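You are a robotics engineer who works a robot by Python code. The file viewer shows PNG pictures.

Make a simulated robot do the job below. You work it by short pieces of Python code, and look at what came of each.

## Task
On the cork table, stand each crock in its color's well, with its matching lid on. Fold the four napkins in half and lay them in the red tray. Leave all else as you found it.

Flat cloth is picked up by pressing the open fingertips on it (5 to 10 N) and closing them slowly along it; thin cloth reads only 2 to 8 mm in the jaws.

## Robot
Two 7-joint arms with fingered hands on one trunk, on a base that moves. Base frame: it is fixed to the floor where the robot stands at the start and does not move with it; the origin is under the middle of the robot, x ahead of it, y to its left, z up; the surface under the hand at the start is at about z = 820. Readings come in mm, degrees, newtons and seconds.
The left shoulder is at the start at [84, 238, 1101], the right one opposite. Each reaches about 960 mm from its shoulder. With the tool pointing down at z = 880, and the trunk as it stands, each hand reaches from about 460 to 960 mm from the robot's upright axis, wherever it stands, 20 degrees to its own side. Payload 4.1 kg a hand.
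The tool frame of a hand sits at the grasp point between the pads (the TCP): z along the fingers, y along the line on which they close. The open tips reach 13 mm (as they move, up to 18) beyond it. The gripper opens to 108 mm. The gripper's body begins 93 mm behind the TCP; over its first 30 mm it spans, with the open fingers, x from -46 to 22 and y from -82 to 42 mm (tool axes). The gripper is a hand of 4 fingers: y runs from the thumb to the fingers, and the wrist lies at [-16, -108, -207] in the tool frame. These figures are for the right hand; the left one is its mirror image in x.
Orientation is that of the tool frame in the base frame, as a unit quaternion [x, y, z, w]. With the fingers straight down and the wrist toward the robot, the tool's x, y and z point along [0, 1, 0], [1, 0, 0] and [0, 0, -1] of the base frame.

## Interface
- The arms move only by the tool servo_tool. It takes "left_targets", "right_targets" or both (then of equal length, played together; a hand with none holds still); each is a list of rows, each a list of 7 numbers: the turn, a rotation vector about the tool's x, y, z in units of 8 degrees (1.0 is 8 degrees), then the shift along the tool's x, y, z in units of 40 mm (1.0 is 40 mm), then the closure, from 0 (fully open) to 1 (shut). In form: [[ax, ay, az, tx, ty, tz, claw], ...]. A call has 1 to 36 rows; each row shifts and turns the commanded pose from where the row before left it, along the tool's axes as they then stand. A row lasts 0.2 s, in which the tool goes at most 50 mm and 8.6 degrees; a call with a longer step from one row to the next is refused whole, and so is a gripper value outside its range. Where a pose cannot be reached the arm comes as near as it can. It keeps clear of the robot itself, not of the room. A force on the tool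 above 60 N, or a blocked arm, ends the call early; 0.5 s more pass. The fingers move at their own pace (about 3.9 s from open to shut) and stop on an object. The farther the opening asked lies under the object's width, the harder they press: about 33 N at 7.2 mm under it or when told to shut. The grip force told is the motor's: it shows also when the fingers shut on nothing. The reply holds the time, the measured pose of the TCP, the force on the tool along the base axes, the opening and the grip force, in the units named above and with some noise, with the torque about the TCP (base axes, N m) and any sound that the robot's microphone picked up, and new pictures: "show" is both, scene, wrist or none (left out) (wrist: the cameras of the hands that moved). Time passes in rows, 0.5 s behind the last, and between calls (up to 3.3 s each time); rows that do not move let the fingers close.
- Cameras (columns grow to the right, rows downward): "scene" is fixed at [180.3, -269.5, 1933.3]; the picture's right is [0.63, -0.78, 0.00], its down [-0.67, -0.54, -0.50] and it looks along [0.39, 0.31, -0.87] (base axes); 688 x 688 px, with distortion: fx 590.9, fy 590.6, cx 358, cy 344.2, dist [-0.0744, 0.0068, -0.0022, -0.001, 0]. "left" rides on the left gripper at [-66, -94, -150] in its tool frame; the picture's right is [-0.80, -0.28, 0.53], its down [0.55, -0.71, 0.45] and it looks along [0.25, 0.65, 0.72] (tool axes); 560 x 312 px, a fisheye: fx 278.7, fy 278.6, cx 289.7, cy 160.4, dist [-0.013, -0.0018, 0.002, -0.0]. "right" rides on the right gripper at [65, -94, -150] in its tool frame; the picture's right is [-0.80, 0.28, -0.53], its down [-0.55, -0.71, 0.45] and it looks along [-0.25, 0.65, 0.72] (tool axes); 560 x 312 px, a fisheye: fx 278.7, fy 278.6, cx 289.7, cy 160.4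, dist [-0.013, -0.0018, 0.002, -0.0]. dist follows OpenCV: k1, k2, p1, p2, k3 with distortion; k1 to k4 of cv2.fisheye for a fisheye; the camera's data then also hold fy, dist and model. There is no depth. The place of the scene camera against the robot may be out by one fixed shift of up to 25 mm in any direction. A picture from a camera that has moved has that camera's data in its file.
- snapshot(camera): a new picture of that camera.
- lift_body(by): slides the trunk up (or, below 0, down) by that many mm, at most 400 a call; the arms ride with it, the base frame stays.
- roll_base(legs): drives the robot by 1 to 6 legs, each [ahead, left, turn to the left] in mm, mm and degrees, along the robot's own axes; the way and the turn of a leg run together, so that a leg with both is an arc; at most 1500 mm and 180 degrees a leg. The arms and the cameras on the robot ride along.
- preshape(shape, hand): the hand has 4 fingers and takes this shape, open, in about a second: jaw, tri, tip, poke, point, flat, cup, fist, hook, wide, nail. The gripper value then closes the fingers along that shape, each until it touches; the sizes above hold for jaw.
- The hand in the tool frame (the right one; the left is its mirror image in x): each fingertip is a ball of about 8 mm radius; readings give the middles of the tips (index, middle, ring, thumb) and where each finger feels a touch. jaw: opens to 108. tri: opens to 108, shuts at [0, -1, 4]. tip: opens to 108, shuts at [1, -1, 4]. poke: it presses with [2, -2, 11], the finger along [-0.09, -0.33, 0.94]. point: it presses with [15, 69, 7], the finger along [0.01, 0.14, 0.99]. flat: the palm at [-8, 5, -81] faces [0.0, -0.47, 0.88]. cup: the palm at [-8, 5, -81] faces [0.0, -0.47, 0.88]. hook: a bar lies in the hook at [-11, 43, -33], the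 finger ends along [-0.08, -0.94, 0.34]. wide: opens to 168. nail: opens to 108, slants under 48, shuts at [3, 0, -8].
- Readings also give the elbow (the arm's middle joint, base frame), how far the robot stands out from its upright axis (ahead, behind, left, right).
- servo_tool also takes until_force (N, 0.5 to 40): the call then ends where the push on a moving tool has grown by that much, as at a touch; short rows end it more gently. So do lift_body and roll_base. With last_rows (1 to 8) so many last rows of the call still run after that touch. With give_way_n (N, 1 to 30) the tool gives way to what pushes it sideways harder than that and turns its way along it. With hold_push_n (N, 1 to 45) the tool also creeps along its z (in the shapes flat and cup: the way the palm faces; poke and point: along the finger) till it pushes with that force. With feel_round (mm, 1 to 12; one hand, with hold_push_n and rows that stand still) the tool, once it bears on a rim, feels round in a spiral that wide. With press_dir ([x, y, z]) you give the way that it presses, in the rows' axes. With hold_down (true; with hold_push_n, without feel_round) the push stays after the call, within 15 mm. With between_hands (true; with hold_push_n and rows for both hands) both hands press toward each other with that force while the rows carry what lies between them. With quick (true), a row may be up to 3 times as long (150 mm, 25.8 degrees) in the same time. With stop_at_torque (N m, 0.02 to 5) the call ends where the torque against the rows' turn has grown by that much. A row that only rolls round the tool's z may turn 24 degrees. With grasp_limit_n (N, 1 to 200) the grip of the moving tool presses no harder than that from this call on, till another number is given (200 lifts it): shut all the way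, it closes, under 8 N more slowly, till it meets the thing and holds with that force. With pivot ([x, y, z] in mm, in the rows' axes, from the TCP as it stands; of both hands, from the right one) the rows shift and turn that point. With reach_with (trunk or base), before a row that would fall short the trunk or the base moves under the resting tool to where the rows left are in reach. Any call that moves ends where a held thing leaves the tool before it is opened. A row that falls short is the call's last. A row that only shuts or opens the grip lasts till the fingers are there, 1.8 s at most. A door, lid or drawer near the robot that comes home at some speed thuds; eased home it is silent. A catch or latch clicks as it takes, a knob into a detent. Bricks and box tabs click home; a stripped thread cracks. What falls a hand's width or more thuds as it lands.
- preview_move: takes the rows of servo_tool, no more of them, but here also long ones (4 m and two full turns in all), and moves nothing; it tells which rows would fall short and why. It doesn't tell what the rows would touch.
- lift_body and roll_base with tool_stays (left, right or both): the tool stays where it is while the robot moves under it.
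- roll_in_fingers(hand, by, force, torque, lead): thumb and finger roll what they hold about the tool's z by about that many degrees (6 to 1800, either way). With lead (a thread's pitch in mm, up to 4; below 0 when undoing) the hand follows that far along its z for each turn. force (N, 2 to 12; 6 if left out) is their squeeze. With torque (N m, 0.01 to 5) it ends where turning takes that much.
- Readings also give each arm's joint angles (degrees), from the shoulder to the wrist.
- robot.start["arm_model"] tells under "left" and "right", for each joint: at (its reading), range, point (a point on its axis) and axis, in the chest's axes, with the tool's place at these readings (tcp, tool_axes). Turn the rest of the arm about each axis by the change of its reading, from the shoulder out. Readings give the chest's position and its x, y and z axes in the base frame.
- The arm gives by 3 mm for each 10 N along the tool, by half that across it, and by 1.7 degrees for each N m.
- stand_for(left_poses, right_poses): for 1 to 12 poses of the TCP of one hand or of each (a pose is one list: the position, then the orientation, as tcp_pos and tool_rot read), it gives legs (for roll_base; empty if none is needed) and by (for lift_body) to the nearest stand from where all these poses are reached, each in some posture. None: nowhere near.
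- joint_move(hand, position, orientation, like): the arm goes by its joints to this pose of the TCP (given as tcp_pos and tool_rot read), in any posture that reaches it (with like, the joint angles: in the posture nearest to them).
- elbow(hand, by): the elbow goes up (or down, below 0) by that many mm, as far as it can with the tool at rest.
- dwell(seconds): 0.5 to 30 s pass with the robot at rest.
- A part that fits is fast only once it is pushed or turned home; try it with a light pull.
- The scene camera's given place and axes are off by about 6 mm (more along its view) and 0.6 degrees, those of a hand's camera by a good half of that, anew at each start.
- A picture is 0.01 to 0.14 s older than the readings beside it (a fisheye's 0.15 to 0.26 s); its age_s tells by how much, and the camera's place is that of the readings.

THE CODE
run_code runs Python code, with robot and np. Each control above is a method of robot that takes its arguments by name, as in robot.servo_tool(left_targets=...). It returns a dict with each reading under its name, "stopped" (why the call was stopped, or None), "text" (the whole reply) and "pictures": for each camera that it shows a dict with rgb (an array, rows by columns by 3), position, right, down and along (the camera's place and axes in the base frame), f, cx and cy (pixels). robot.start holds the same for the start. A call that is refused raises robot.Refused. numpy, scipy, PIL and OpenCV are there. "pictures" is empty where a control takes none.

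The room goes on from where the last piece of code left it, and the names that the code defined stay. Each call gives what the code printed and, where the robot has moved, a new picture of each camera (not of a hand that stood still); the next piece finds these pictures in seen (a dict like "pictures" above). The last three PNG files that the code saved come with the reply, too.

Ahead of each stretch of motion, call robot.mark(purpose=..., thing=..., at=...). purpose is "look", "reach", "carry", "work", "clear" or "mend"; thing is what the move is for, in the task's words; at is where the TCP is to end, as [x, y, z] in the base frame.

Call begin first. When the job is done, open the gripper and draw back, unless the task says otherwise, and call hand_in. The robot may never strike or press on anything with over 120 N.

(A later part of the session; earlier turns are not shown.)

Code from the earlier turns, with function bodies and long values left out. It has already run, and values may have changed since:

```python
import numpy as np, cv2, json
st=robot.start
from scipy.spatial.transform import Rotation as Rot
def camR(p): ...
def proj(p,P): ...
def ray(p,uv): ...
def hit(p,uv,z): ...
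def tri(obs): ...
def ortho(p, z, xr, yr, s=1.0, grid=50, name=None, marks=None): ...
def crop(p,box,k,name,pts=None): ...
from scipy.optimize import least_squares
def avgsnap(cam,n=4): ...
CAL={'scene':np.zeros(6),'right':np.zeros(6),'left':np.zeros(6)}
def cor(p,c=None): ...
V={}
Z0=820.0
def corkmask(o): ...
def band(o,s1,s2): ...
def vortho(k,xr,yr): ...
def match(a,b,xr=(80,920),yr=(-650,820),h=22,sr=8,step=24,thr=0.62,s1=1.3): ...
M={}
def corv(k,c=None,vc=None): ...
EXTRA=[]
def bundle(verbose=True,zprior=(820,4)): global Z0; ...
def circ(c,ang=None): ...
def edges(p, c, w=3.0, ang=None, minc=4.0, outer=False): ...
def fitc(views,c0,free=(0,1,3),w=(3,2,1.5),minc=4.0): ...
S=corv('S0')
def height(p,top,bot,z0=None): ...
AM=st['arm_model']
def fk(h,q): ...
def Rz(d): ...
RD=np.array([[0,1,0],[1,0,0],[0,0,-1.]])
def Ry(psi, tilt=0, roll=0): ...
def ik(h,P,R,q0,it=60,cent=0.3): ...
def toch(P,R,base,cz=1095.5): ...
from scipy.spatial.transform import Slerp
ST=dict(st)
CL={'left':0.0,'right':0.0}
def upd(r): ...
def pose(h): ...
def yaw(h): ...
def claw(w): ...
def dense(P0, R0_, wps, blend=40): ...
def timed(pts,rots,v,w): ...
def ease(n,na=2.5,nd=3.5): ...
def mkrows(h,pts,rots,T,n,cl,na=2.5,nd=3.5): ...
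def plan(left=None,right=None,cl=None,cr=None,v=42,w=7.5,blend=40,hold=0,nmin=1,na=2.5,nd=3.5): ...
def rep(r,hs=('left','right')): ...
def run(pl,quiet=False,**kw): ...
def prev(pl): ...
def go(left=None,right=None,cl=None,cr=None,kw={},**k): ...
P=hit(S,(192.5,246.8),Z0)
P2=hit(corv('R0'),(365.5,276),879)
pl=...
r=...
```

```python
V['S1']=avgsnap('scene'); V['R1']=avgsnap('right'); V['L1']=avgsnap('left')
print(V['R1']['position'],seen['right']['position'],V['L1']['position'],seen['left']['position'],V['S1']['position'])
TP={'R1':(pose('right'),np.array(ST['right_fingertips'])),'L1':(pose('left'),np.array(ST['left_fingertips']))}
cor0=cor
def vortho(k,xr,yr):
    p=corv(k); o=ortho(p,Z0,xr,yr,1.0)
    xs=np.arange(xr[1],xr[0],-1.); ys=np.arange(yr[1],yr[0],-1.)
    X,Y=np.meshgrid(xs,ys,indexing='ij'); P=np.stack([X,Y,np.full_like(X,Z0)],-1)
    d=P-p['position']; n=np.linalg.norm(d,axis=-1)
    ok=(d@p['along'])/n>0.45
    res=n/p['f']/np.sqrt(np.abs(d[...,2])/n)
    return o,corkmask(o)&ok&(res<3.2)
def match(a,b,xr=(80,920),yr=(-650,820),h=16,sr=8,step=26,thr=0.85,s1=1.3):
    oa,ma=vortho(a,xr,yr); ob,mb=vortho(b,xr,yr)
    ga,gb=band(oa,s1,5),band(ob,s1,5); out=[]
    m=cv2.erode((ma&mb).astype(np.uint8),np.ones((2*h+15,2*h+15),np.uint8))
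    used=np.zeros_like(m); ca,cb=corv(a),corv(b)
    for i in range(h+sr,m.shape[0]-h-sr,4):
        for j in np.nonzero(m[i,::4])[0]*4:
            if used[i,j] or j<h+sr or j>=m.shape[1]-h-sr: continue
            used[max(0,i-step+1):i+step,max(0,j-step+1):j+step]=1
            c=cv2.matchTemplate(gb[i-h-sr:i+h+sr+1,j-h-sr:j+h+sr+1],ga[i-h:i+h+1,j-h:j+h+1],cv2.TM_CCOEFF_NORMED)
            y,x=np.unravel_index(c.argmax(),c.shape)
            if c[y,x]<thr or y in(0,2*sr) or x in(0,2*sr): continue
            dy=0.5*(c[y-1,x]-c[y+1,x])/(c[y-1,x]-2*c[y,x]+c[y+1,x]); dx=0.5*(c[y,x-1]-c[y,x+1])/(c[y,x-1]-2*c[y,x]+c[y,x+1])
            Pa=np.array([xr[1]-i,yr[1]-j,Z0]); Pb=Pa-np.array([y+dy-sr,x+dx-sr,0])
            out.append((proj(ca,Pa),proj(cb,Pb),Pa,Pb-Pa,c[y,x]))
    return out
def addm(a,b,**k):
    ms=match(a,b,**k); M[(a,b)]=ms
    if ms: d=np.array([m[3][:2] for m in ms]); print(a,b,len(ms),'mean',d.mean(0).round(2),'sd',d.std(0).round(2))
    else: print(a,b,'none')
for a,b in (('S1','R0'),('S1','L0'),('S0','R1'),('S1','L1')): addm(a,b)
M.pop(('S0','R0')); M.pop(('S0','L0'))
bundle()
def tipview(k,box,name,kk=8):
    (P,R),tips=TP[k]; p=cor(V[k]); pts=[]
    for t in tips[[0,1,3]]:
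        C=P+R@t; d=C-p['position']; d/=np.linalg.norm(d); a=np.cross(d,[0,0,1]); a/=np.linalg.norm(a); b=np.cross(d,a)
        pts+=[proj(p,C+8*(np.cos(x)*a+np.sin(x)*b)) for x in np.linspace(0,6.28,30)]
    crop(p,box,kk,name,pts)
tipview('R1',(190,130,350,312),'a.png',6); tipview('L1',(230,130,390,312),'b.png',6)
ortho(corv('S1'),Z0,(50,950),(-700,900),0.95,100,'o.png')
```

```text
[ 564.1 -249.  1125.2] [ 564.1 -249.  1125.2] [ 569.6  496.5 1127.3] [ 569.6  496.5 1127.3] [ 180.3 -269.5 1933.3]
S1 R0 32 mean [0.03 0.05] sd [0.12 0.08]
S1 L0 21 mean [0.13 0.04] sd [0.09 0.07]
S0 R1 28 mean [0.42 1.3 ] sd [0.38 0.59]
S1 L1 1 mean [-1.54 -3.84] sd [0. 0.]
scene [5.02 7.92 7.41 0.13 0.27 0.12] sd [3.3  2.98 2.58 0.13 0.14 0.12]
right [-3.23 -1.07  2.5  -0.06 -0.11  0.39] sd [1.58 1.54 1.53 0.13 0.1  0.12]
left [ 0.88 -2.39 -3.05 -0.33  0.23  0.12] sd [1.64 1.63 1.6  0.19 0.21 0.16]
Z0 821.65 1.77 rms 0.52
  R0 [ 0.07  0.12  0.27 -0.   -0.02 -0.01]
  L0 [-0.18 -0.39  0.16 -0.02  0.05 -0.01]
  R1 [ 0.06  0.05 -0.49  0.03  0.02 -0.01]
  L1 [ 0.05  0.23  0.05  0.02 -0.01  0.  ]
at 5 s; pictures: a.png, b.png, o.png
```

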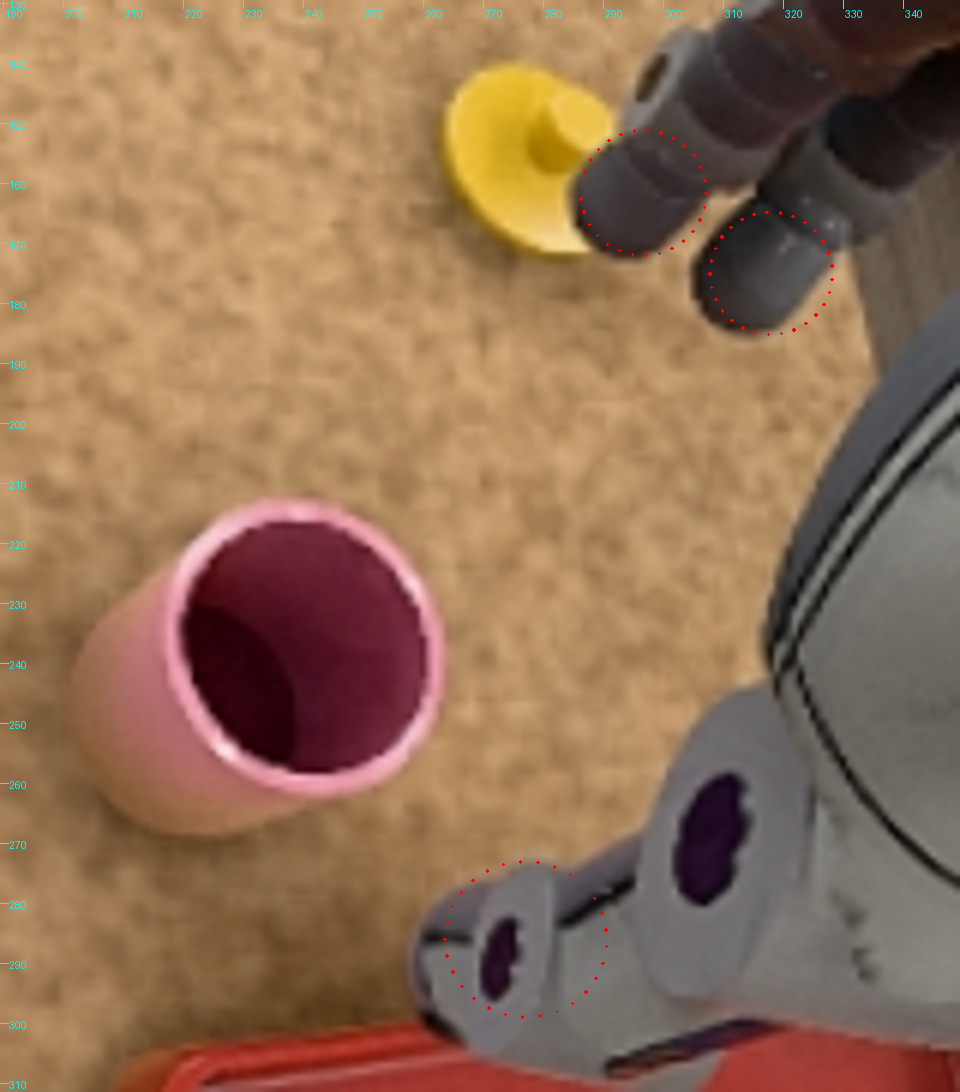

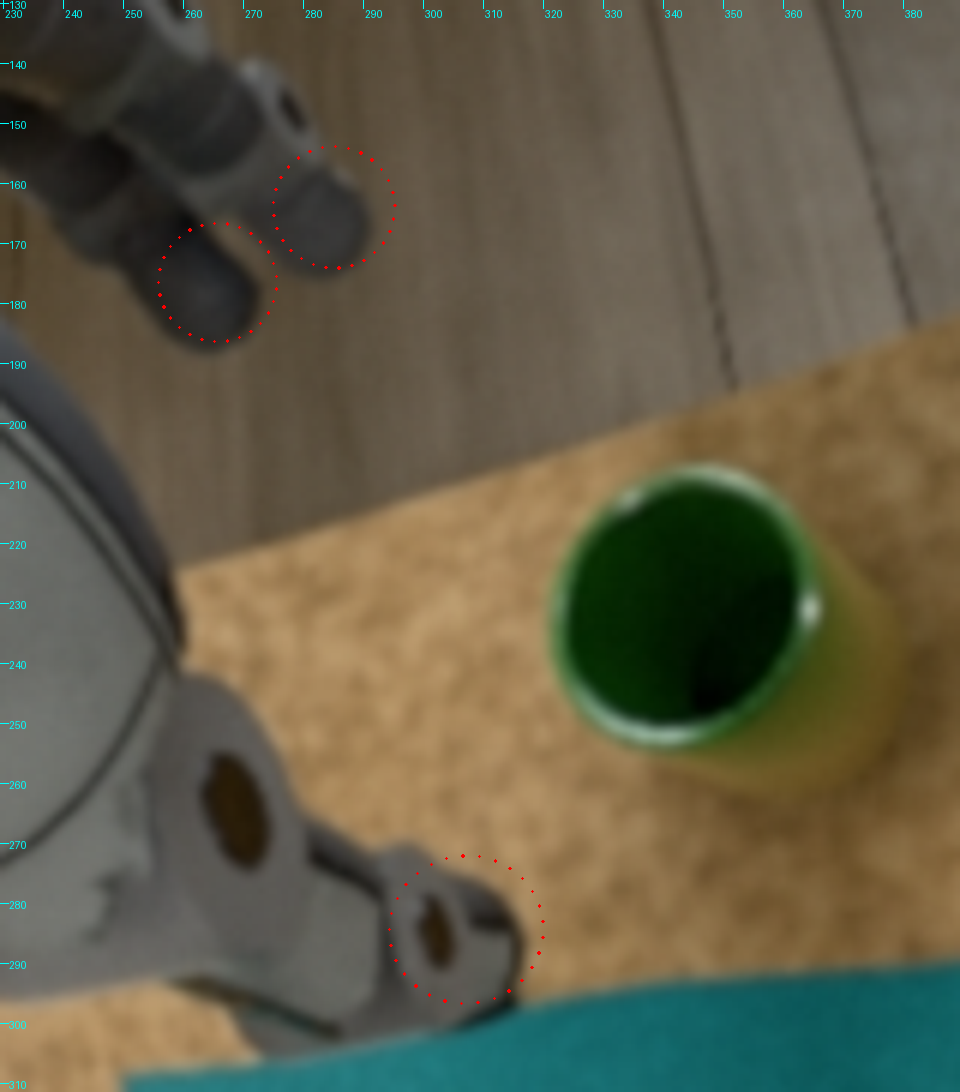

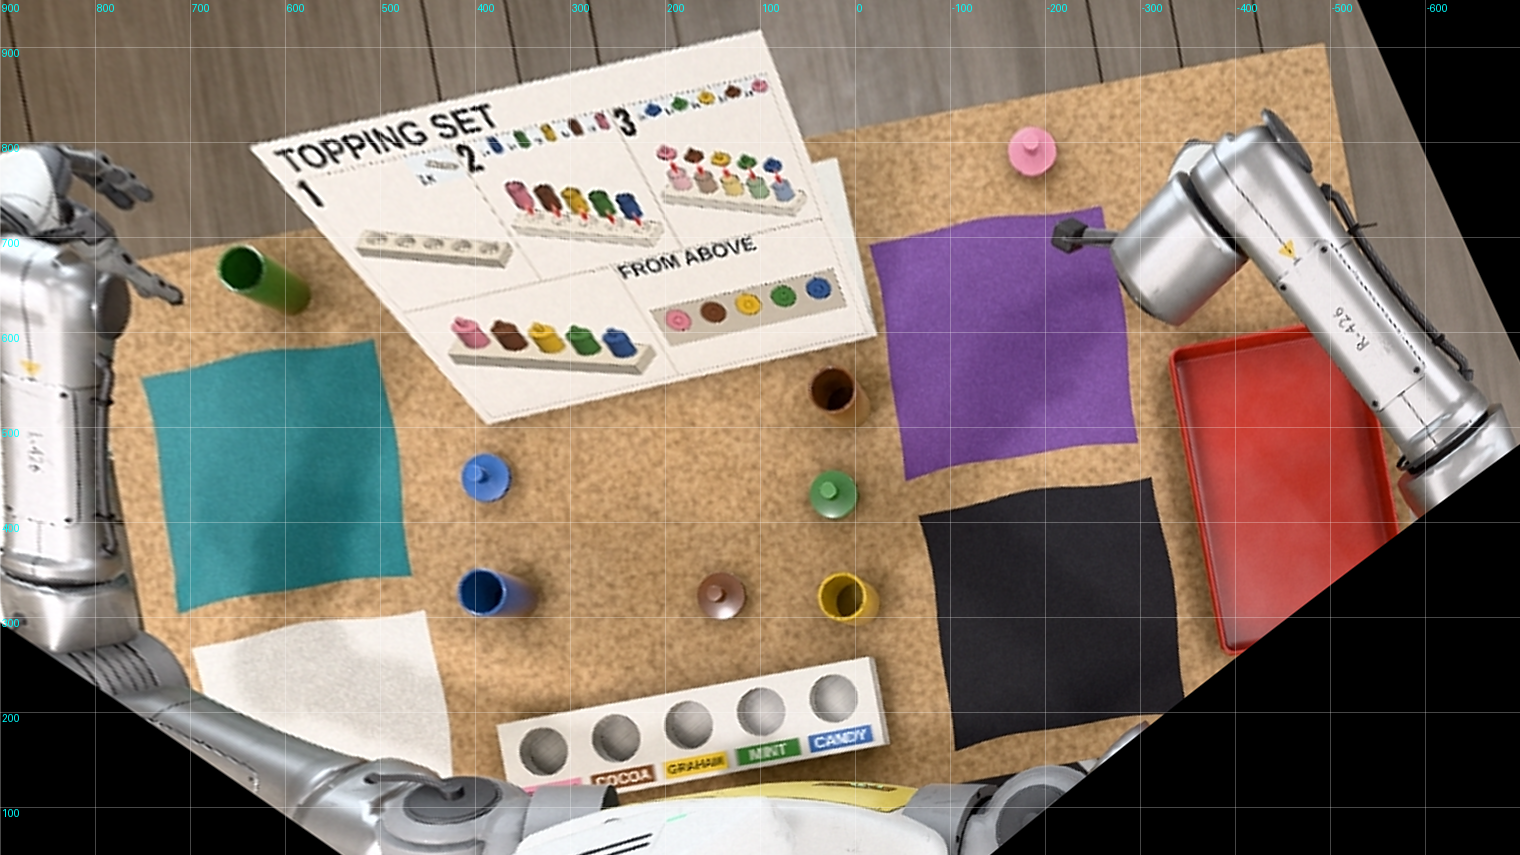

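```python
TIPOBS=[('R1',0,-1,284.5,172.5),('R1',1,-1,304.7,185.3),('L1',0,1,291.3,175.5),('L1',1,1,272.7,188.2)]
def tipres(cal,z):
    r=[]
    for k,i,sg,ex,ey in TIPOBS:
        (P,R),tips=TP[k]; p=cor(V[k],cal[V[k]['cam']]); C=P+R@tips[i]; uv=proj(p,C); rad=7.6/np.linalg.norm(C-p['position'])*p['f']
        r+=[(uv[0]+sg*rad-ex)/1.2,(uv[1]+rad-ey)/1.2]
    return np.array(r)
EXTRA[:]=[tipres]
addm('S1','L1',h=14,thr=0.75,s1=1.6)
bundle(); print(tipres(CAL,Z0).round(1))
print('pink',fitc(['R1',('R0',np.arange(-190,-50,4.))],[640,-346,882,21.2],free=(0,1,2,3)), fitc(['R1'],[640,-346,882,21.2],free=(0,1,2)))
print('pink outer',fitc([('R1',np.arange(-200,20,4.))],[640,-346,882,24],free=(0,1,3),w=(1.5,1)))
print('green',fitc(['L1','S1'],[641,602,882,21.2],free=(0,1,2,3)),fitc(['L1'],[641,602,882,21.2],free=(0,1,2)))
print('brown',fitc(['R0','S1'],[521,7,882,21.2],free=(0,1,2,3)))
print('pink lid',fitc(['R0','S1','R1'],[788,-189,831,25],free=(0,1,2,3)))
crop(corv('R1'),(95,70,155,135),14,'a.png')
```

```text
S1 L1 3 mean [-0.24 -0.34] sd [0.23 0.4 ]
scene [6.33 6.79 6.93 0.06 0.31 0.15] sd [3.1  2.48 1.68 0.12 0.13 0.08]
right [-1.39 -1.43  3.44 -0.11 -0.07  0.39] sd [0.68 0.67 1.4  0.12 0.09 0.09]
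left [ 3.14 -3.52 -4.   -0.19  0.13  0.16] sd [0.85 0.87 1.39 0.17 0.15 0.12]
Z0 821.8 1.56 rms 0.54
  R0 [-0.18  0.03  0.18 -0.    0.   -0.02]
  L0 [ 0.07 -0.16  0.26  0.    0.02  0.02]
  R1 [ 0.18  0.07 -0.63  0.04  0.01 -0.01]
  L1 [-0.08  0.07  0.17  0.03 -0.   -0.01]
[-0.3 -0.5  1.  -0.1  0.9  0.2  0.2 -0.3]
pink (array([ 637.8 , -343.18,  884.31,   20.75]), 124, 0.11) (array([ 639.24, -345.17,  879.34,   21.2 ]), 90, 0.1)
pink outer (array([ 639.86, -345.63,  882.  ,   22.66]), 38, 0.25)
green (array([641.42, 594.63, 883.5 ,  21.08]), 116, 0.3) (array([641.54, 606.34, 872.62,  21.2 ]), 26, 0.5)
brown (array([521.88,   5.72, 882.52,  20.94]), 180, 0.2)
pink lid (array([ 786.64, -189.05,  832.11,   25.09]), 269, 0.28)
at 5 s; pictures: a.png
```

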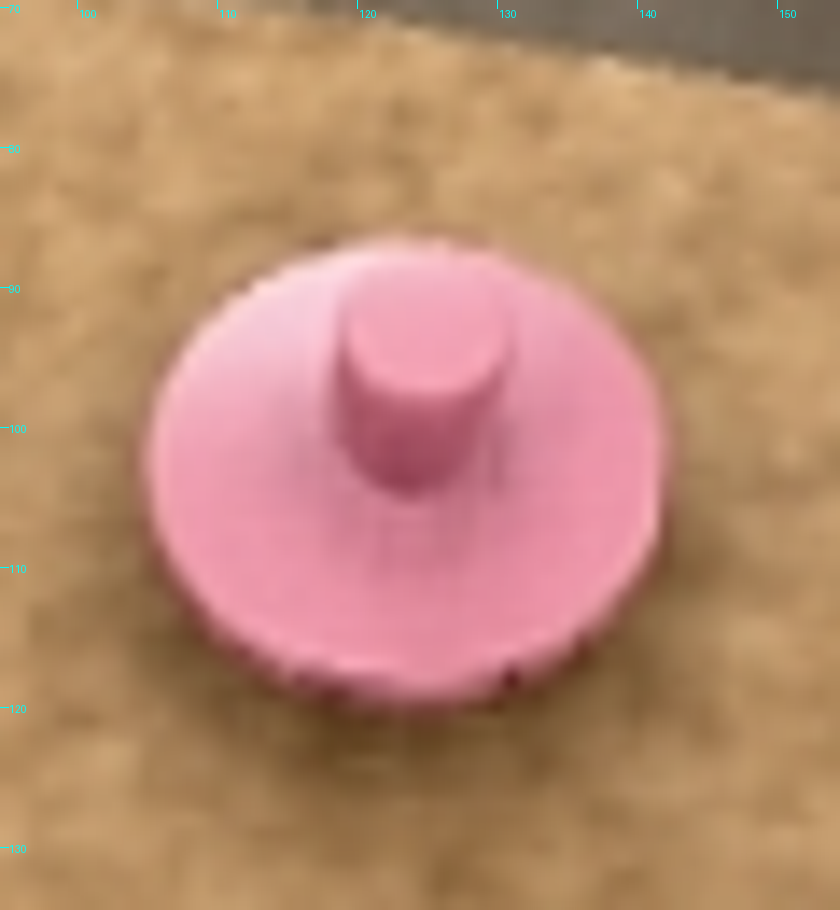

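```python
gc=np.array([641.4,594.7]); pc=np.array([638.0,-343.5])
robot.mark(purpose='reach',thing='green crock (left hand) and pink crock (right hand)',at=[641,595,871])
r=go(left=[([*gc,915],Ry(25)),([*gc,871],Ry(25))],right=[([*pc,915],Ry(-20)),([*pc,871],Ry(-20))],cl=claw(68),cr=claw(68),v=28,blend=30)
z=[0,0,0,0,0,0]
r=run({'left_targets':[z+[1.0]],'right_targets':[z+[1.0]]},grasp_limit_n=15)
print(r['text'])
```

```text
t 6.9 stopped: None
  left [641.7 594.5 870.7] yaw 25.1 z [ 0.002 -0.001 -1.   ] F [0.6, -0.2, 1.9] T [0.12, 0.26, 0.13] w 68.0 g 0.0 
     q [23.5, 68.1, -11.4, 97.9, 46.9, -76.9, 43.9] elb [205.0, 582.0, 981.0] tips [[-9.3, 42.1, 4.9], [10.1, 42.2, 4.3], [27.6, -8.3, -60.2], [4.4, -42.7, 3.0]]
  right [ 638.7 -343.7  871.1] yaw -20.0 z [-0.001  0.002 -1.   ] F [-0.2, 0.5, 0.2] T [0.04, -0.03, 0.21] w 69.3 g 0.0 
     q [61.6, 75.1, -56.2, 103.8, -122.7, 73.9, -113.7] elb [296.0, -560.0, 1111.0] tips [[9.8, 40.9, 5.0], [-10.1, 42.1, 3.9], [-26.9, -8.3, -59.3], [-4.2, -41.9, 3.3]]
   left joints allow a turn about the tool's z of : [110.0, -140.0]
   right joints allow a turn about the tool's z of : [310.0, -40.0]
t 8.8 stopped: None
  left [641.7 594.5 870.7] yaw 25.1 z [ 0.002 -0.001 -1.   ] F [0.5, -0.1, 2.0] T [0.11, 0.24, 0.12] w 40.1 g 14.9 
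     q [23.5, 68.1, -11.3, 98.0, 46.9, -76.9, 43.9] elb [205.0, 582.0, 981.0] tips [[-10.2, 28.1, 3.9], [9.1, 25.6, 3.6], [26.6, -6.9, -64.9], [2.7, -28.6, 3.5]]
  right [ 638.9 -343.8  870.1] yaw -20.0 z [-0.001  0.002 -1.   ] F [-0.7, 0.4, 0.3] T [0.05, -0.04, 0.18] w 40.5 g 14.9 
     q [61.5, 75.1, -56.3, 103.7, -122.7, 73.8, -113.6] elb [296.0, -560.0, 1111.0] tips [[9.5, 25.8, 4.0], [-10.1, 27.0, 4.6], [-27.8, -6.9, -64.9], [-2.4, -30.1, 3.1]]
   left_mean force : [0.62, -0.16, 1.95]
   left_touch : [[-9.8, 23.2, 4.0], [6.4, 21.9, 3.6], None, [0.5, -23.2, 2.6]]
   right_mean force : [-0.62, 0.43, 0.36]
   right_touch : [[7.4, 21.7, 4.5], [-7.8, 21.3, 3.8], None, [-1.9, -24.5, 2.6]]
   left joints allow a turn about the tool's z of : [110.0, -140.0]
   right joints allow a turn about the tool's z of : [310.0, -40.0]
time_s: 8.8
left_tcp_pos: [641.7, 594.5, 870.7]
left_tool_rot: [0.537, 0.844, 0.0, 0.001]
left_ft_force: [0.5, -0.1, 2.0]
left_mean force: [0.62, -0.16, 1.95]
left_ft_torque: [0.11, 0.24, 0.12]
left_width: 40.1
left_grasp_force: 14.9
left_shape: tri
left_fingertips: [[-10.2, 28.1, 3.9], [9.1, 25.6, 3.6], [26.6, -6.9, -64.9], [2.7, -28.6, 3.5]]
left_touch: [[-9.8, 23.2, 4.0], [6.4, 21.9, 3.6], -, [0.5, -23.2, 2.6]]
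left_joint angles: [23.5, 68.1, -11.3, 98.0, 46.9, -76.9, 43.9]
left_elbow: [205.0, 582.0, 981.0]
right_tcp_pos: [638.9, -343.8, 870.1]
right_tool_rot: [0.819, 0.574, 0.0, -0.001]
right_ft_force: [-0.7, 0.4, 0.3]
right_mean force: [-0.62, 0.43, 0.36]
right_ft_torque: [0.05, -0.04, 0.18]
right_width: 40.5
right_grasp_force: 14.9
right_shape: tri
right_fingertips: [[9.5, 25.8, 4.0], [-10.1, 27.0, 4.6], [-27.8, -6.9, -64.9], [-2.4, -30.1, 3.1]]
right_touch: [[7.4, 21.7, 4.5], [-7.8, 21.3, 3.8], -, [-1.9, -24.5, 2.6]]
right_joint angles: [61.5, 75.1, -56.3, 103.7, -122.7, 73.8, -113.6]
right_elbow: [296.0, -560.0, 1111.0]
left joints allow a turn about the tool's z of: [110.0, -140.0]
right joints allow a turn about the tool's z of: [310.0, -40.0]
trunk travel left (down, up): [-602.0, 338.0]
robot x, y, heading: [2.8, 2.1, -0.1]
stands out: [700.0, 290.0, 660.0, 630.0]
chest position: [4.2, 0.6, 1096.0]
chest axes: [[1.0, 0.0, -0.0038], [0.0, 1.0, -0.0005], [0.0038, 0.0005, 1.0]]
at 9 s; pictures: scene, right, left
```

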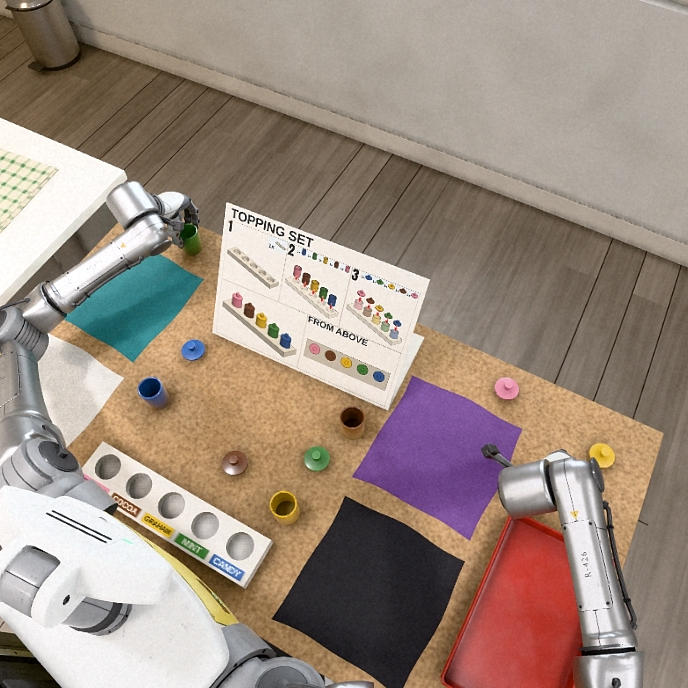

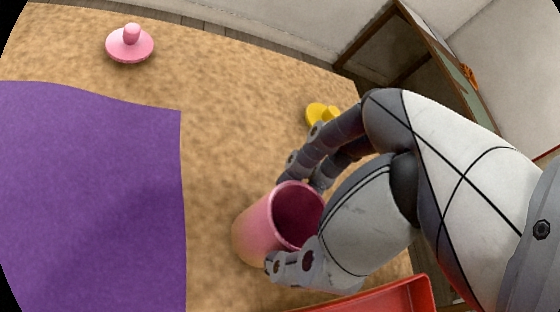

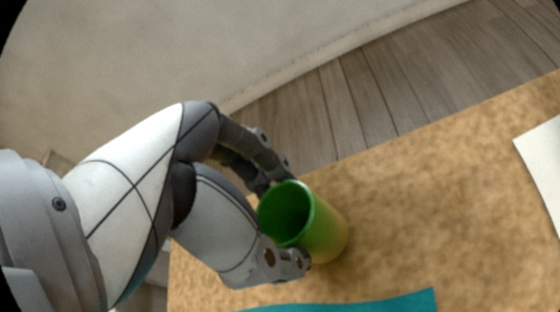

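```python
def snap(k,cam,n=3):
    V[k]=avgsnap(cam,n)
    if cam!='scene': TP[k]=(pose(cam),np.array(ST[cam+'_fingertips']))
snap('S2','scene',4); snap('R2','right'); snap('L2','left')
addm('S2','R2'); addm('R1','R2'); addm('S1','L2',h=14,thr=0.75,s1=1.6); addm('L1','L2',h=14,thr=0.8)
bundle()
S=corv('S2')
for z in (750,820,900): print(z,hit(S,[(126,172),(0,300),(0,120)],z).round())
robot.mark(purpose='carry',thing='green crock and pink crock to the rack',at=[208,775,1000])
r=upd(robot.lift_body(by=130)); rep(r)
```

```text
S2 R2 27 mean [-0.41 -0.06] sd [0.19 0.47]
R1 R2 35 mean [-0.34 -0.03] sd [0.24 0.44]
S1 L2 3 mean [ 1.2  -1.15] sd [0.25 0.82]
L1 L2 15 mean [ 0.66 -0.15] sd [0.28 0.42]
scene [6.84 6.81 6.12 0.06 0.32 0.16] sd [2.83 2.2  1.4  0.1  0.12 0.07]
right [-1.25 -1.3   4.62 -0.1  -0.07  0.42] sd [0.63 0.61 1.29 0.09 0.07 0.08]
left [ 3.14 -3.27 -3.32 -0.13  0.08  0.14] sd [0.79 0.77 1.25 0.15 0.12 0.1 ]
Z0 820.12 1.34 rms 0.48
  R0 [-0.21  0.07  0.12 -0.01  0.01 -0.01]
  L0 [ 0.07 -0.2   0.07  0.01  0.02  0.  ]
  R1 [ 0.52 -0.08 -0.86  0.02  0.02 -0.  ]
  L1 [ 0.37  0.11 -0.46  0.02 -0.02 -0.02]
  R2 [-0.31 -0.04  0.27  0.02 -0.02 -0.02]
  L2 [-0.45  0.16  0.88  0.01  0.01  0.03]
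750 [[ 743.  998.  750.]
 [ 261.  907.  750.]
 [ 647. 1492.  750.]]
820 [[ 709.  922.  820.]
 [ 256.  836.  820.]
 [ 619. 1387.  820.]]
900 [[ 671.  835.  900.]
 [ 251.  756.  900.]
 [ 588. 1266.  900.]]
t 10.9 stopped: None
  left [ 642.1  595.1 1000. ] yaw 25.1 z [ 0.  0. -1.] F [-0.5, 0.6, 0.0] T [-0.01, -0.05, -0.09] w 39.5 g 14.8 
     q [23.5, 68.6, -11.7, 98.0, 47.3, -76.6, 44.2] elb [204.0, 583.0, 1113.0] tips [[-10.2, 28.1, 3.9], [9.1, 25.6, 3.6], [26.7, -5.3, -71.1], [2.7, -28.6, 3.5]]
  right [ 639.8 -343.5  999.5] yaw -20.0 z [-0.002  0.003 -1.   ] F [-0.5, 1.0, -2.0] T [-0.02, -0.18, 0.0] w 38.2 g 15.4 
     q [61.8, 75.2, -56.6, 103.7, -122.6, 73.7, -113.6] elb [296.0, -560.0, 1241.0] tips [[10.1, 25.4, 4.9], [-10.3, 25.7, 4.6], [-26.9, -4.8, -70.5], [-3.4, -30.0, 2.2]]
   left_touch : [[-9.4, 22.8, 4.2], [5.6, 21.2, 3.9], None, [1.1, -23.1, 2.5]]
   right_touch : [[7.5, 22.1, 4.2], [-7.9, 21.0, 3.6], None, [-2.0, -25.9, 2.9]]
at 11 s; pictures: scene, right, left
```

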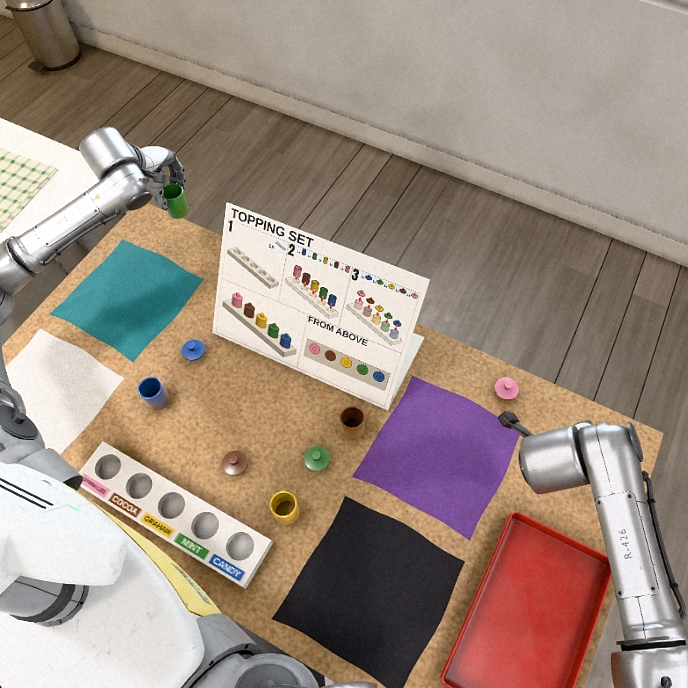

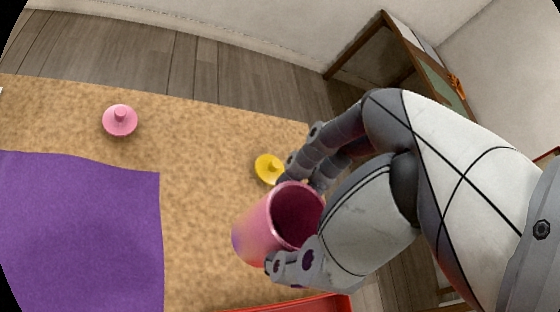

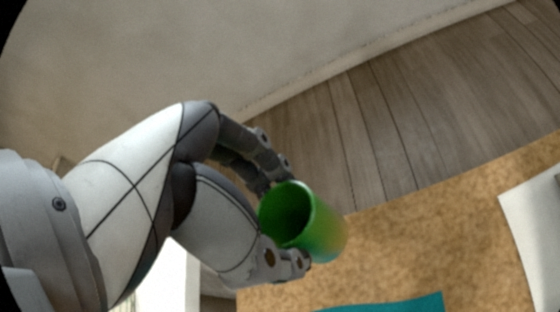

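```python
snap('S3','scene',4)
TH=10.5; U=np.array([np.cos(np.radians(TH)),np.sin(np.radians(TH))]); W=np.array([-U[1],U[0]])
def leg(tx,ty,th):
    x,y,h=ST['robot x, y, heading']; d=Rz(-h)[:2,:2]@np.array([tx-x,ty-y]); dt=th-h; a=np.radians(dt)
    v=Rz(-dt/2)[:2,:2]@d*((a/2)/np.sin(a/2) if abs(a)>1e-6 else 1)
    return [float(v[0]),float(v[1]),float(dt)]
A=np.array([183.3,165.3])-505*U; print(A,leg(*A,TH))
r=upd(robot.roll_base(legs=[leg(*A,TH)])); rep(r); print(ST['robot x, y, heading'],ST['chest position']); print({k:v for k,v in r['pictures']['scene'].items() if k!='rgb'})
```

```text
[-313.24372832   73.27105963] [-308.73270223512645, 99.66407832930216, 10.6]
t 13.7 stopped: None
  left [ 204.   777.2 1000.6] yaw 35.7 z [-0.002  0.001 -1.   ] F [-1.7, -0.2, -0.2] T [0.17, -0.12, 0.23] w 39.5 g 15.0 
     q [23.7, 68.7, -11.8, 98.0, 47.4, -76.7, 44.1] elb [-223.0, 684.0, 1113.0] tips [[-10.2, 28.1, 3.9], [9.1, 25.6, 3.6], [26.7, -5.3, -71.1], [2.7, -28.6, 3.5]]
  right [ 377.1 -145.3 1000.5] yaw -9.2 z [ 0.001 -0.004 -1.   ] F [0.9, 0.6, -1.6] T [0.05, 0.05, -0.01] w 38.4 g 15.5 
     q [62.0, 75.2, -56.6, 104.0, -122.9, 74.0, -113.4] elb [81.0, -422.0, 1241.0] tips [[10.1, 25.4, 4.9], [-10.3, 25.7, 4.6], [-26.9, -4.8, -70.5], [-3.4, -30.0, 2.2]]
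   left_touch : [[-8.6, 23.2, 3.5], [6.2, 21.7, 3.6], None, [0.9, -23.2, 3.0]]
   right_touch : [[7.3, 22.2, 5.2], [-7.6, 21.5, 3.7], None, [-2.0, -24.7, 3.4]]
[-314.5, 73.6, 10.7] [-310.4, 74.2, 1224.9]
{'position': array([ 180.3, -269.5, 1933.3]), 'right': array([ 0.628 , -0.7782,  0.    ]), 'down': array([-0.6745, -0.5443, -0.4987]), 'along': array([ 0.3881,  0.3132, -0.8668]), 'f': 590.9, 'cx': 358.0, 'cy': 344.2, 'fy': 590.6, 'dist': array([-0.0744,  0.0068, -0.0022, -0.001 ,  0.    ]), 'model': 'radial', 'age_s': 0.119}
at 14 s; pictures: scene, right, left
```

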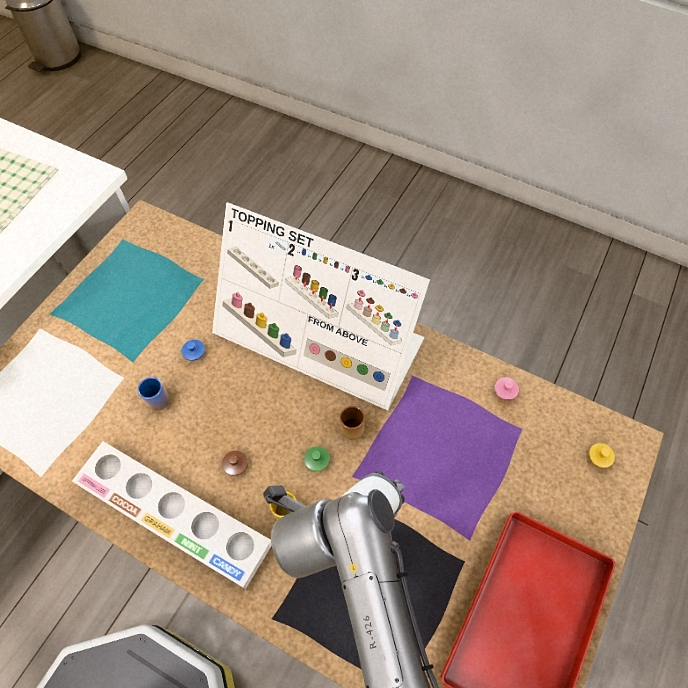

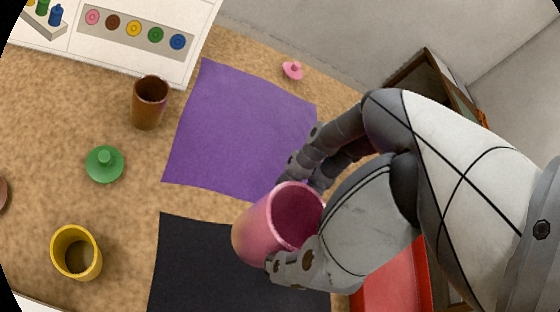

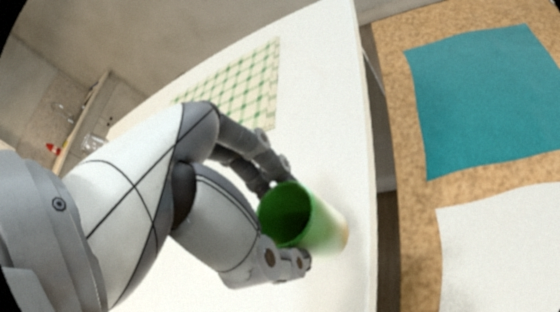

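```python
snap('S4','scene',4); snap('R3','right'); snap('L3','left')
addm('S3','R3'); addm('S3','L3',h=12,thr=0.7,s1=1.6)
S=corv('S4'); L=corv('L3')
for z in (860,880,900,920,940):
    a=hit(S,[(126,172),(0,300)],z)[:,:2]; b=hit(L,[(358,30),(370,110),(377,200),(376,300)],z)[:,:2]
    print(z,(a@np.array([U,W]).T).round().tolist(),(b@np.array([U,W]).T).round().tolist())
print('cork corners uv',(hit(S,[(140,200),(662,433),(0,473),(0,345),(250,632)],Z0)[:,:2]@np.array([U,W]).T).round())
ortho(S,Z0,(-50,950),(-700,900),0.95,100,'o.png')
crop(corv('R3'),(215,165,345,295),8,'a.png'); crop(L,(240,165,370,295),8,'b.png')
```

```text
S3 R3 47 mean [0.23 0.26] sd [1.02 0.66]
S3 L3 29 mean [-1.4   0.43] sd [1.22 0.5 ]
860 [[839.0, 738.0], [394.0, 736.0]] [[729.0, 702.0], [534.0, 701.0], [403.0, 701.0], [289.0, 703.0]]
880 [[825.0, 718.0], [389.0, 717.0]] [[699.0, 696.0], [517.0, 695.0], [395.0, 696.0], [289.0, 697.0]]
900 [[812.0, 699.0], [384.0, 697.0]] [[669.0, 691.0], [500.0, 690.0], [387.0, 690.0], [289.0, 692.0]]
920 [[799.0, 679.0], [379.0, 678.0]] [[639.0, 685.0], [484.0, 685.0], [379.0, 685.0], [289.0, 686.0]]
940 [[785.0, 660.0], [374.0, 658.0]] [[609.0, 680.0], [467.0, 679.0], [371.0, 680.0], [289.0, 681.0]]
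cork corners uv [[ 804.  679.]
 [ 800. -652.]
 [ 101.  473.]
 [ 316.  686.]
 [ 102. -114.]]
at 14 s; pictures: o.png, a.png, b.png
```

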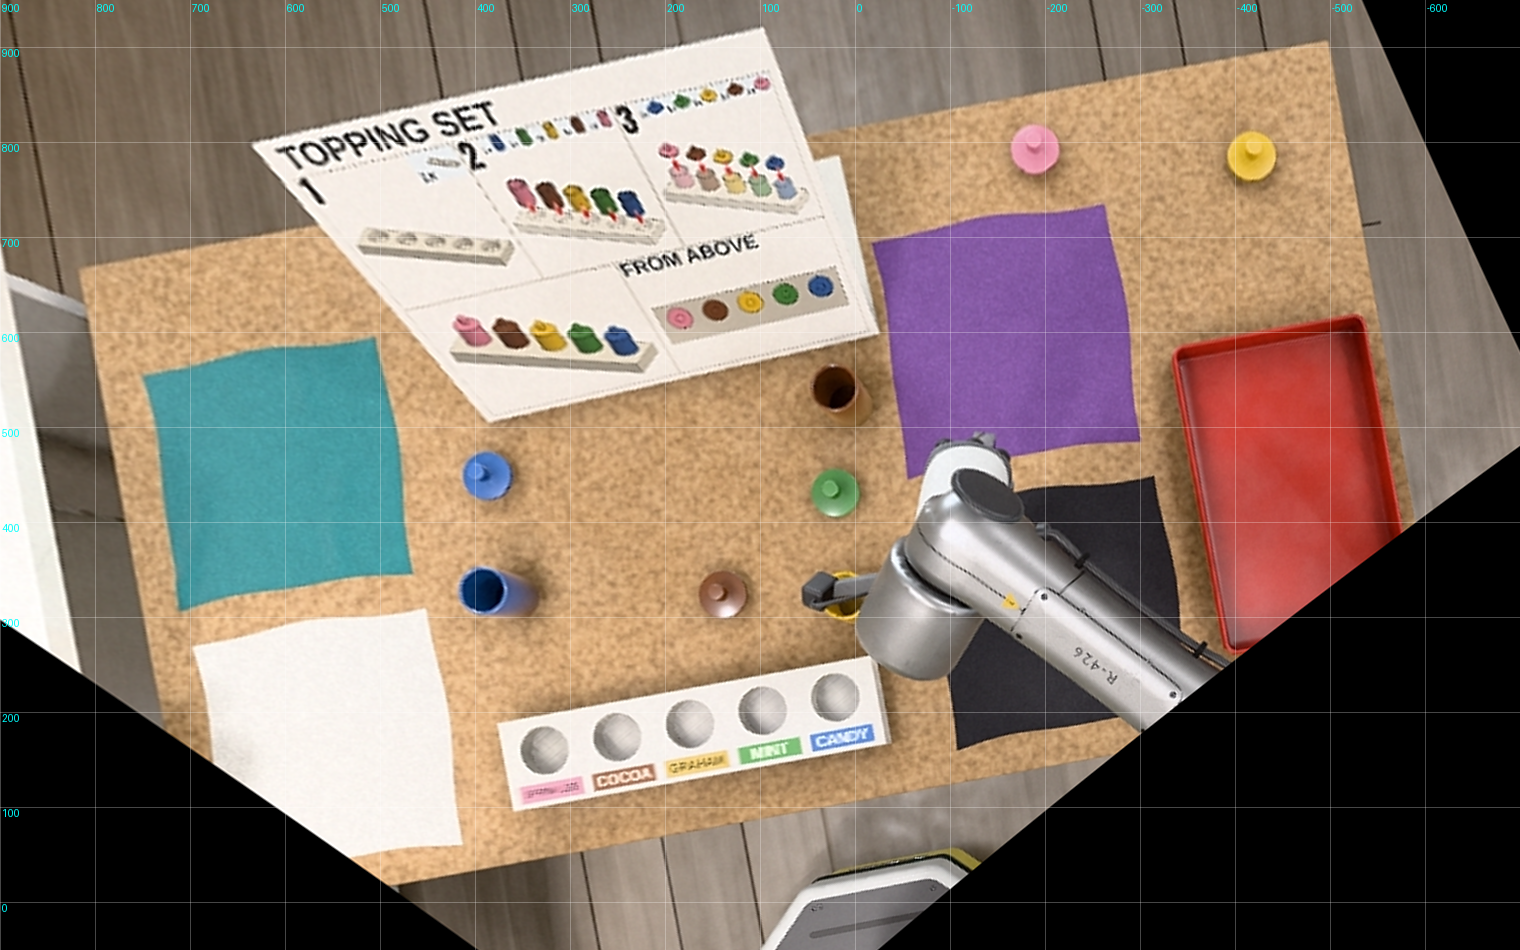

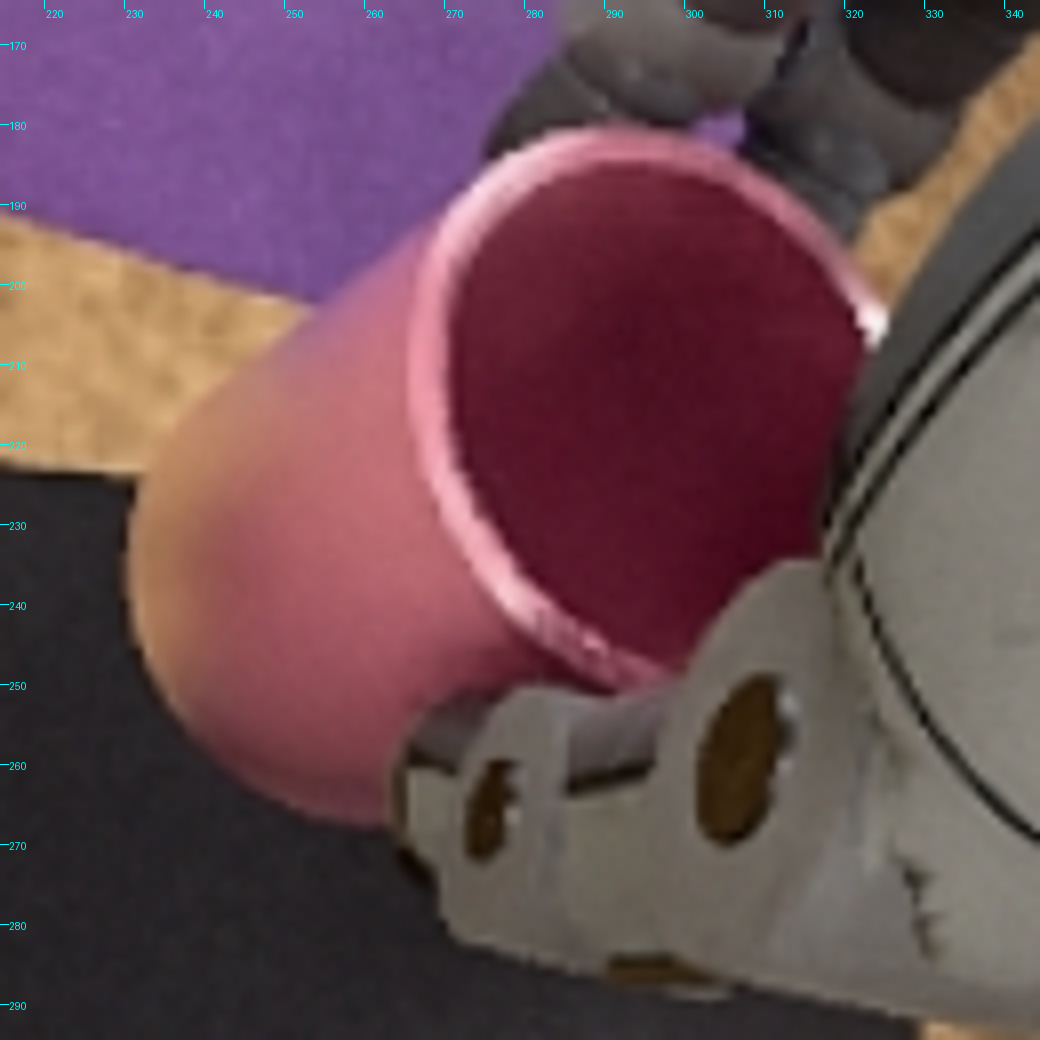

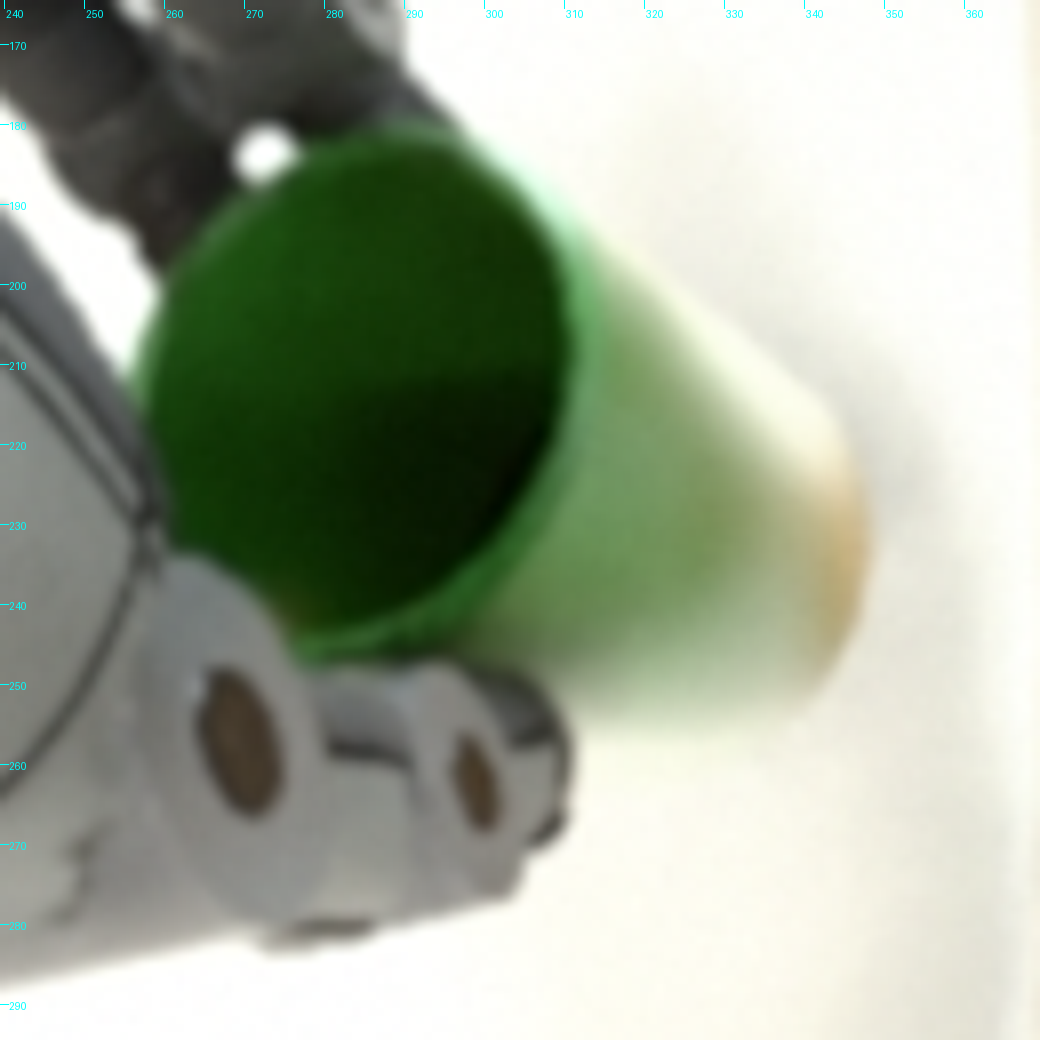

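```python
bundle()
def toolcam(k):
    (P,R),_=TP[k]; U_,_,Vt=np.linalg.svd(R); p=cor(V[k]); q=dict(p); q['position']=R.T@(p['position']-P)
    for a in('right','down','along'): q[a]=R.T@p[a]
    return q
def fitp(p,c0,ang,free=(0,1),w=(3,2,1.5),minc=3.0):
    c=np.array(c0,float); free=list(free)
    for ww in w:
        e=edges(p,c,ww,ang,minc)
        def f(x):
            d=c.copy(); d[free]=x; return np.linalg.norm(hit(p,e,d[2])[:,:2]-d[:2],axis=1)-d[3]
        s=least_squares(f,c[free],loss='cauchy',f_scale=0.3); c[free]=s.x
    return c.round(2),len(e),round(float(np.median(np.abs(s.fun))),2)
for k in ('R2','R3'):
    p=toolcam(k); print(k,p['position'].round(2))
    a=fitp(p,[0,-1,-11,20.9],np.arange(-50,170,3.),free=(0,1,2)); print(' rim',a, fitp(p,[0,-1,-11,20.9],np.arange(-50,170,3.),free=(0,1,3)))
    b=fitp(p,[0,-1,50,23.5],np.arange(-100,20,3.),free=(0,1)); print(' foot',b)
crop(p,(215,165,345,295),8,'a.png',np.r_[proj(p,circ(a[0])),proj(p,circ(b[0]))])
for k in ('L3','L2'):
    p=toolcam(k); print(k,p['position'].round(2))
    a=fitp(p,[-1,0,-11,20.9],np.arange(10,230,3.),free=(0,1,2)); print(' rim',a, fitp(p,[-1,0,-11,20.9],np.arange(10,230,3.),free=(0,1,3)))
    b=fitp(p,[-1,0,50,23.5],np.arange(160,280,3.),free=(0,1),minc=2); print(' foot',b)
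crop(p,(240,165,370,295),8,'b.png',np.r_[proj(p,circ(a[0])),proj(p,circ(b[0]))])
for n,c in (('yellow',[312,-4]),('brown',[521,6])): print(n,fitc(['S3','R3'],[*c,882,20.9],free=(0,1,2,3)))
```

```text
scene [ 7.29  4.74  7.8  -0.03  0.29  0.29] sd [1.7  1.38 1.14 0.06 0.07 0.05]
right [-1.48 -1.3   3.14 -0.17 -0.03  0.51] sd [0.59 0.56 1.11 0.06 0.06 0.06]
left [ 3.78 -2.46 -4.65  0.16 -0.06  0.11] sd [0.68 0.61 1.12 0.08 0.08 0.07]
Z0 821.26 1.14 rms 0.49
  R0 [ 0.54  0.27 -0.57  0.    0.01 -0.03]
  L0 [-0.01  0.13  0.09  0.05  0.04 -0.02]
  R1 [ 0.53  0.04 -1.23  0.03  0.07  0.01]
  L1 [ 0.49  0.12 -0.75 -0.   -0.03 -0.03]
  R2 [-0.46  0.14  0.09  0.02  0.01 -0.  ]
  L2 [ 0.07  0.25  0.89  0.02 -0.02  0.01]
  R3 [-0.91 -0.36  1.16 -0.   -0.05 -0.03]
  L3 [-0.27 -0.58  0.3   0.   -0.03  0.04]
R2 [  66.55  -90.76 -147.11]
 rim (array([  0.37,  -3.33, -13.03,  20.9 ]), 70, 0.2) (array([ -0.67,  -2.03, -11.  ,  21.24]), 71, 0.18)
 foot (array([-0.41, -2.34, 50.  , 23.5 ]), 40, 0.25)
R3 [  66.44  -90.71 -146.97]
 rim (array([  1.05,  -4.75, -14.27,  20.9 ]), 72, 0.12) (array([ -0.57,  -2.63, -11.  ,  21.41]), 72, 0.12)
 foot (array([-0.48, -2.42, 50.  , 23.5 ]), 39, 0.1)
L3 [ -71.36  -95.52 -153.66]
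 rim (array([ -7.57,  -6.48, -21.08,  20.9 ]), 67, 0.24) (array([ -2.77,   0.26, -11.  ,  22.45]), 67, 0.29)
 foot (array([-2.89, -0.05, 50.  , 23.5 ]), 36, 0.13)
L2 [ -71.35  -95.91 -153.41]
 rim (array([ -6.99,  -5.74, -20.31,  20.9 ]), 62, 0.17) (array([ -2.51,   0.6 , -11.  ,  22.35]), 63, 0.17)
 foot (array([-2.68, -0.1 , 50.  , 23.5 ]), 38, 0.2)
yellow (array([316.14,  -3.14, 883.29,  20.79]), 180, 0.12)
brown (array([522.2 ,   5.94, 883.36,  20.99]), 168, 0.21)
at 14 s; pictures: a.png, b.png
```

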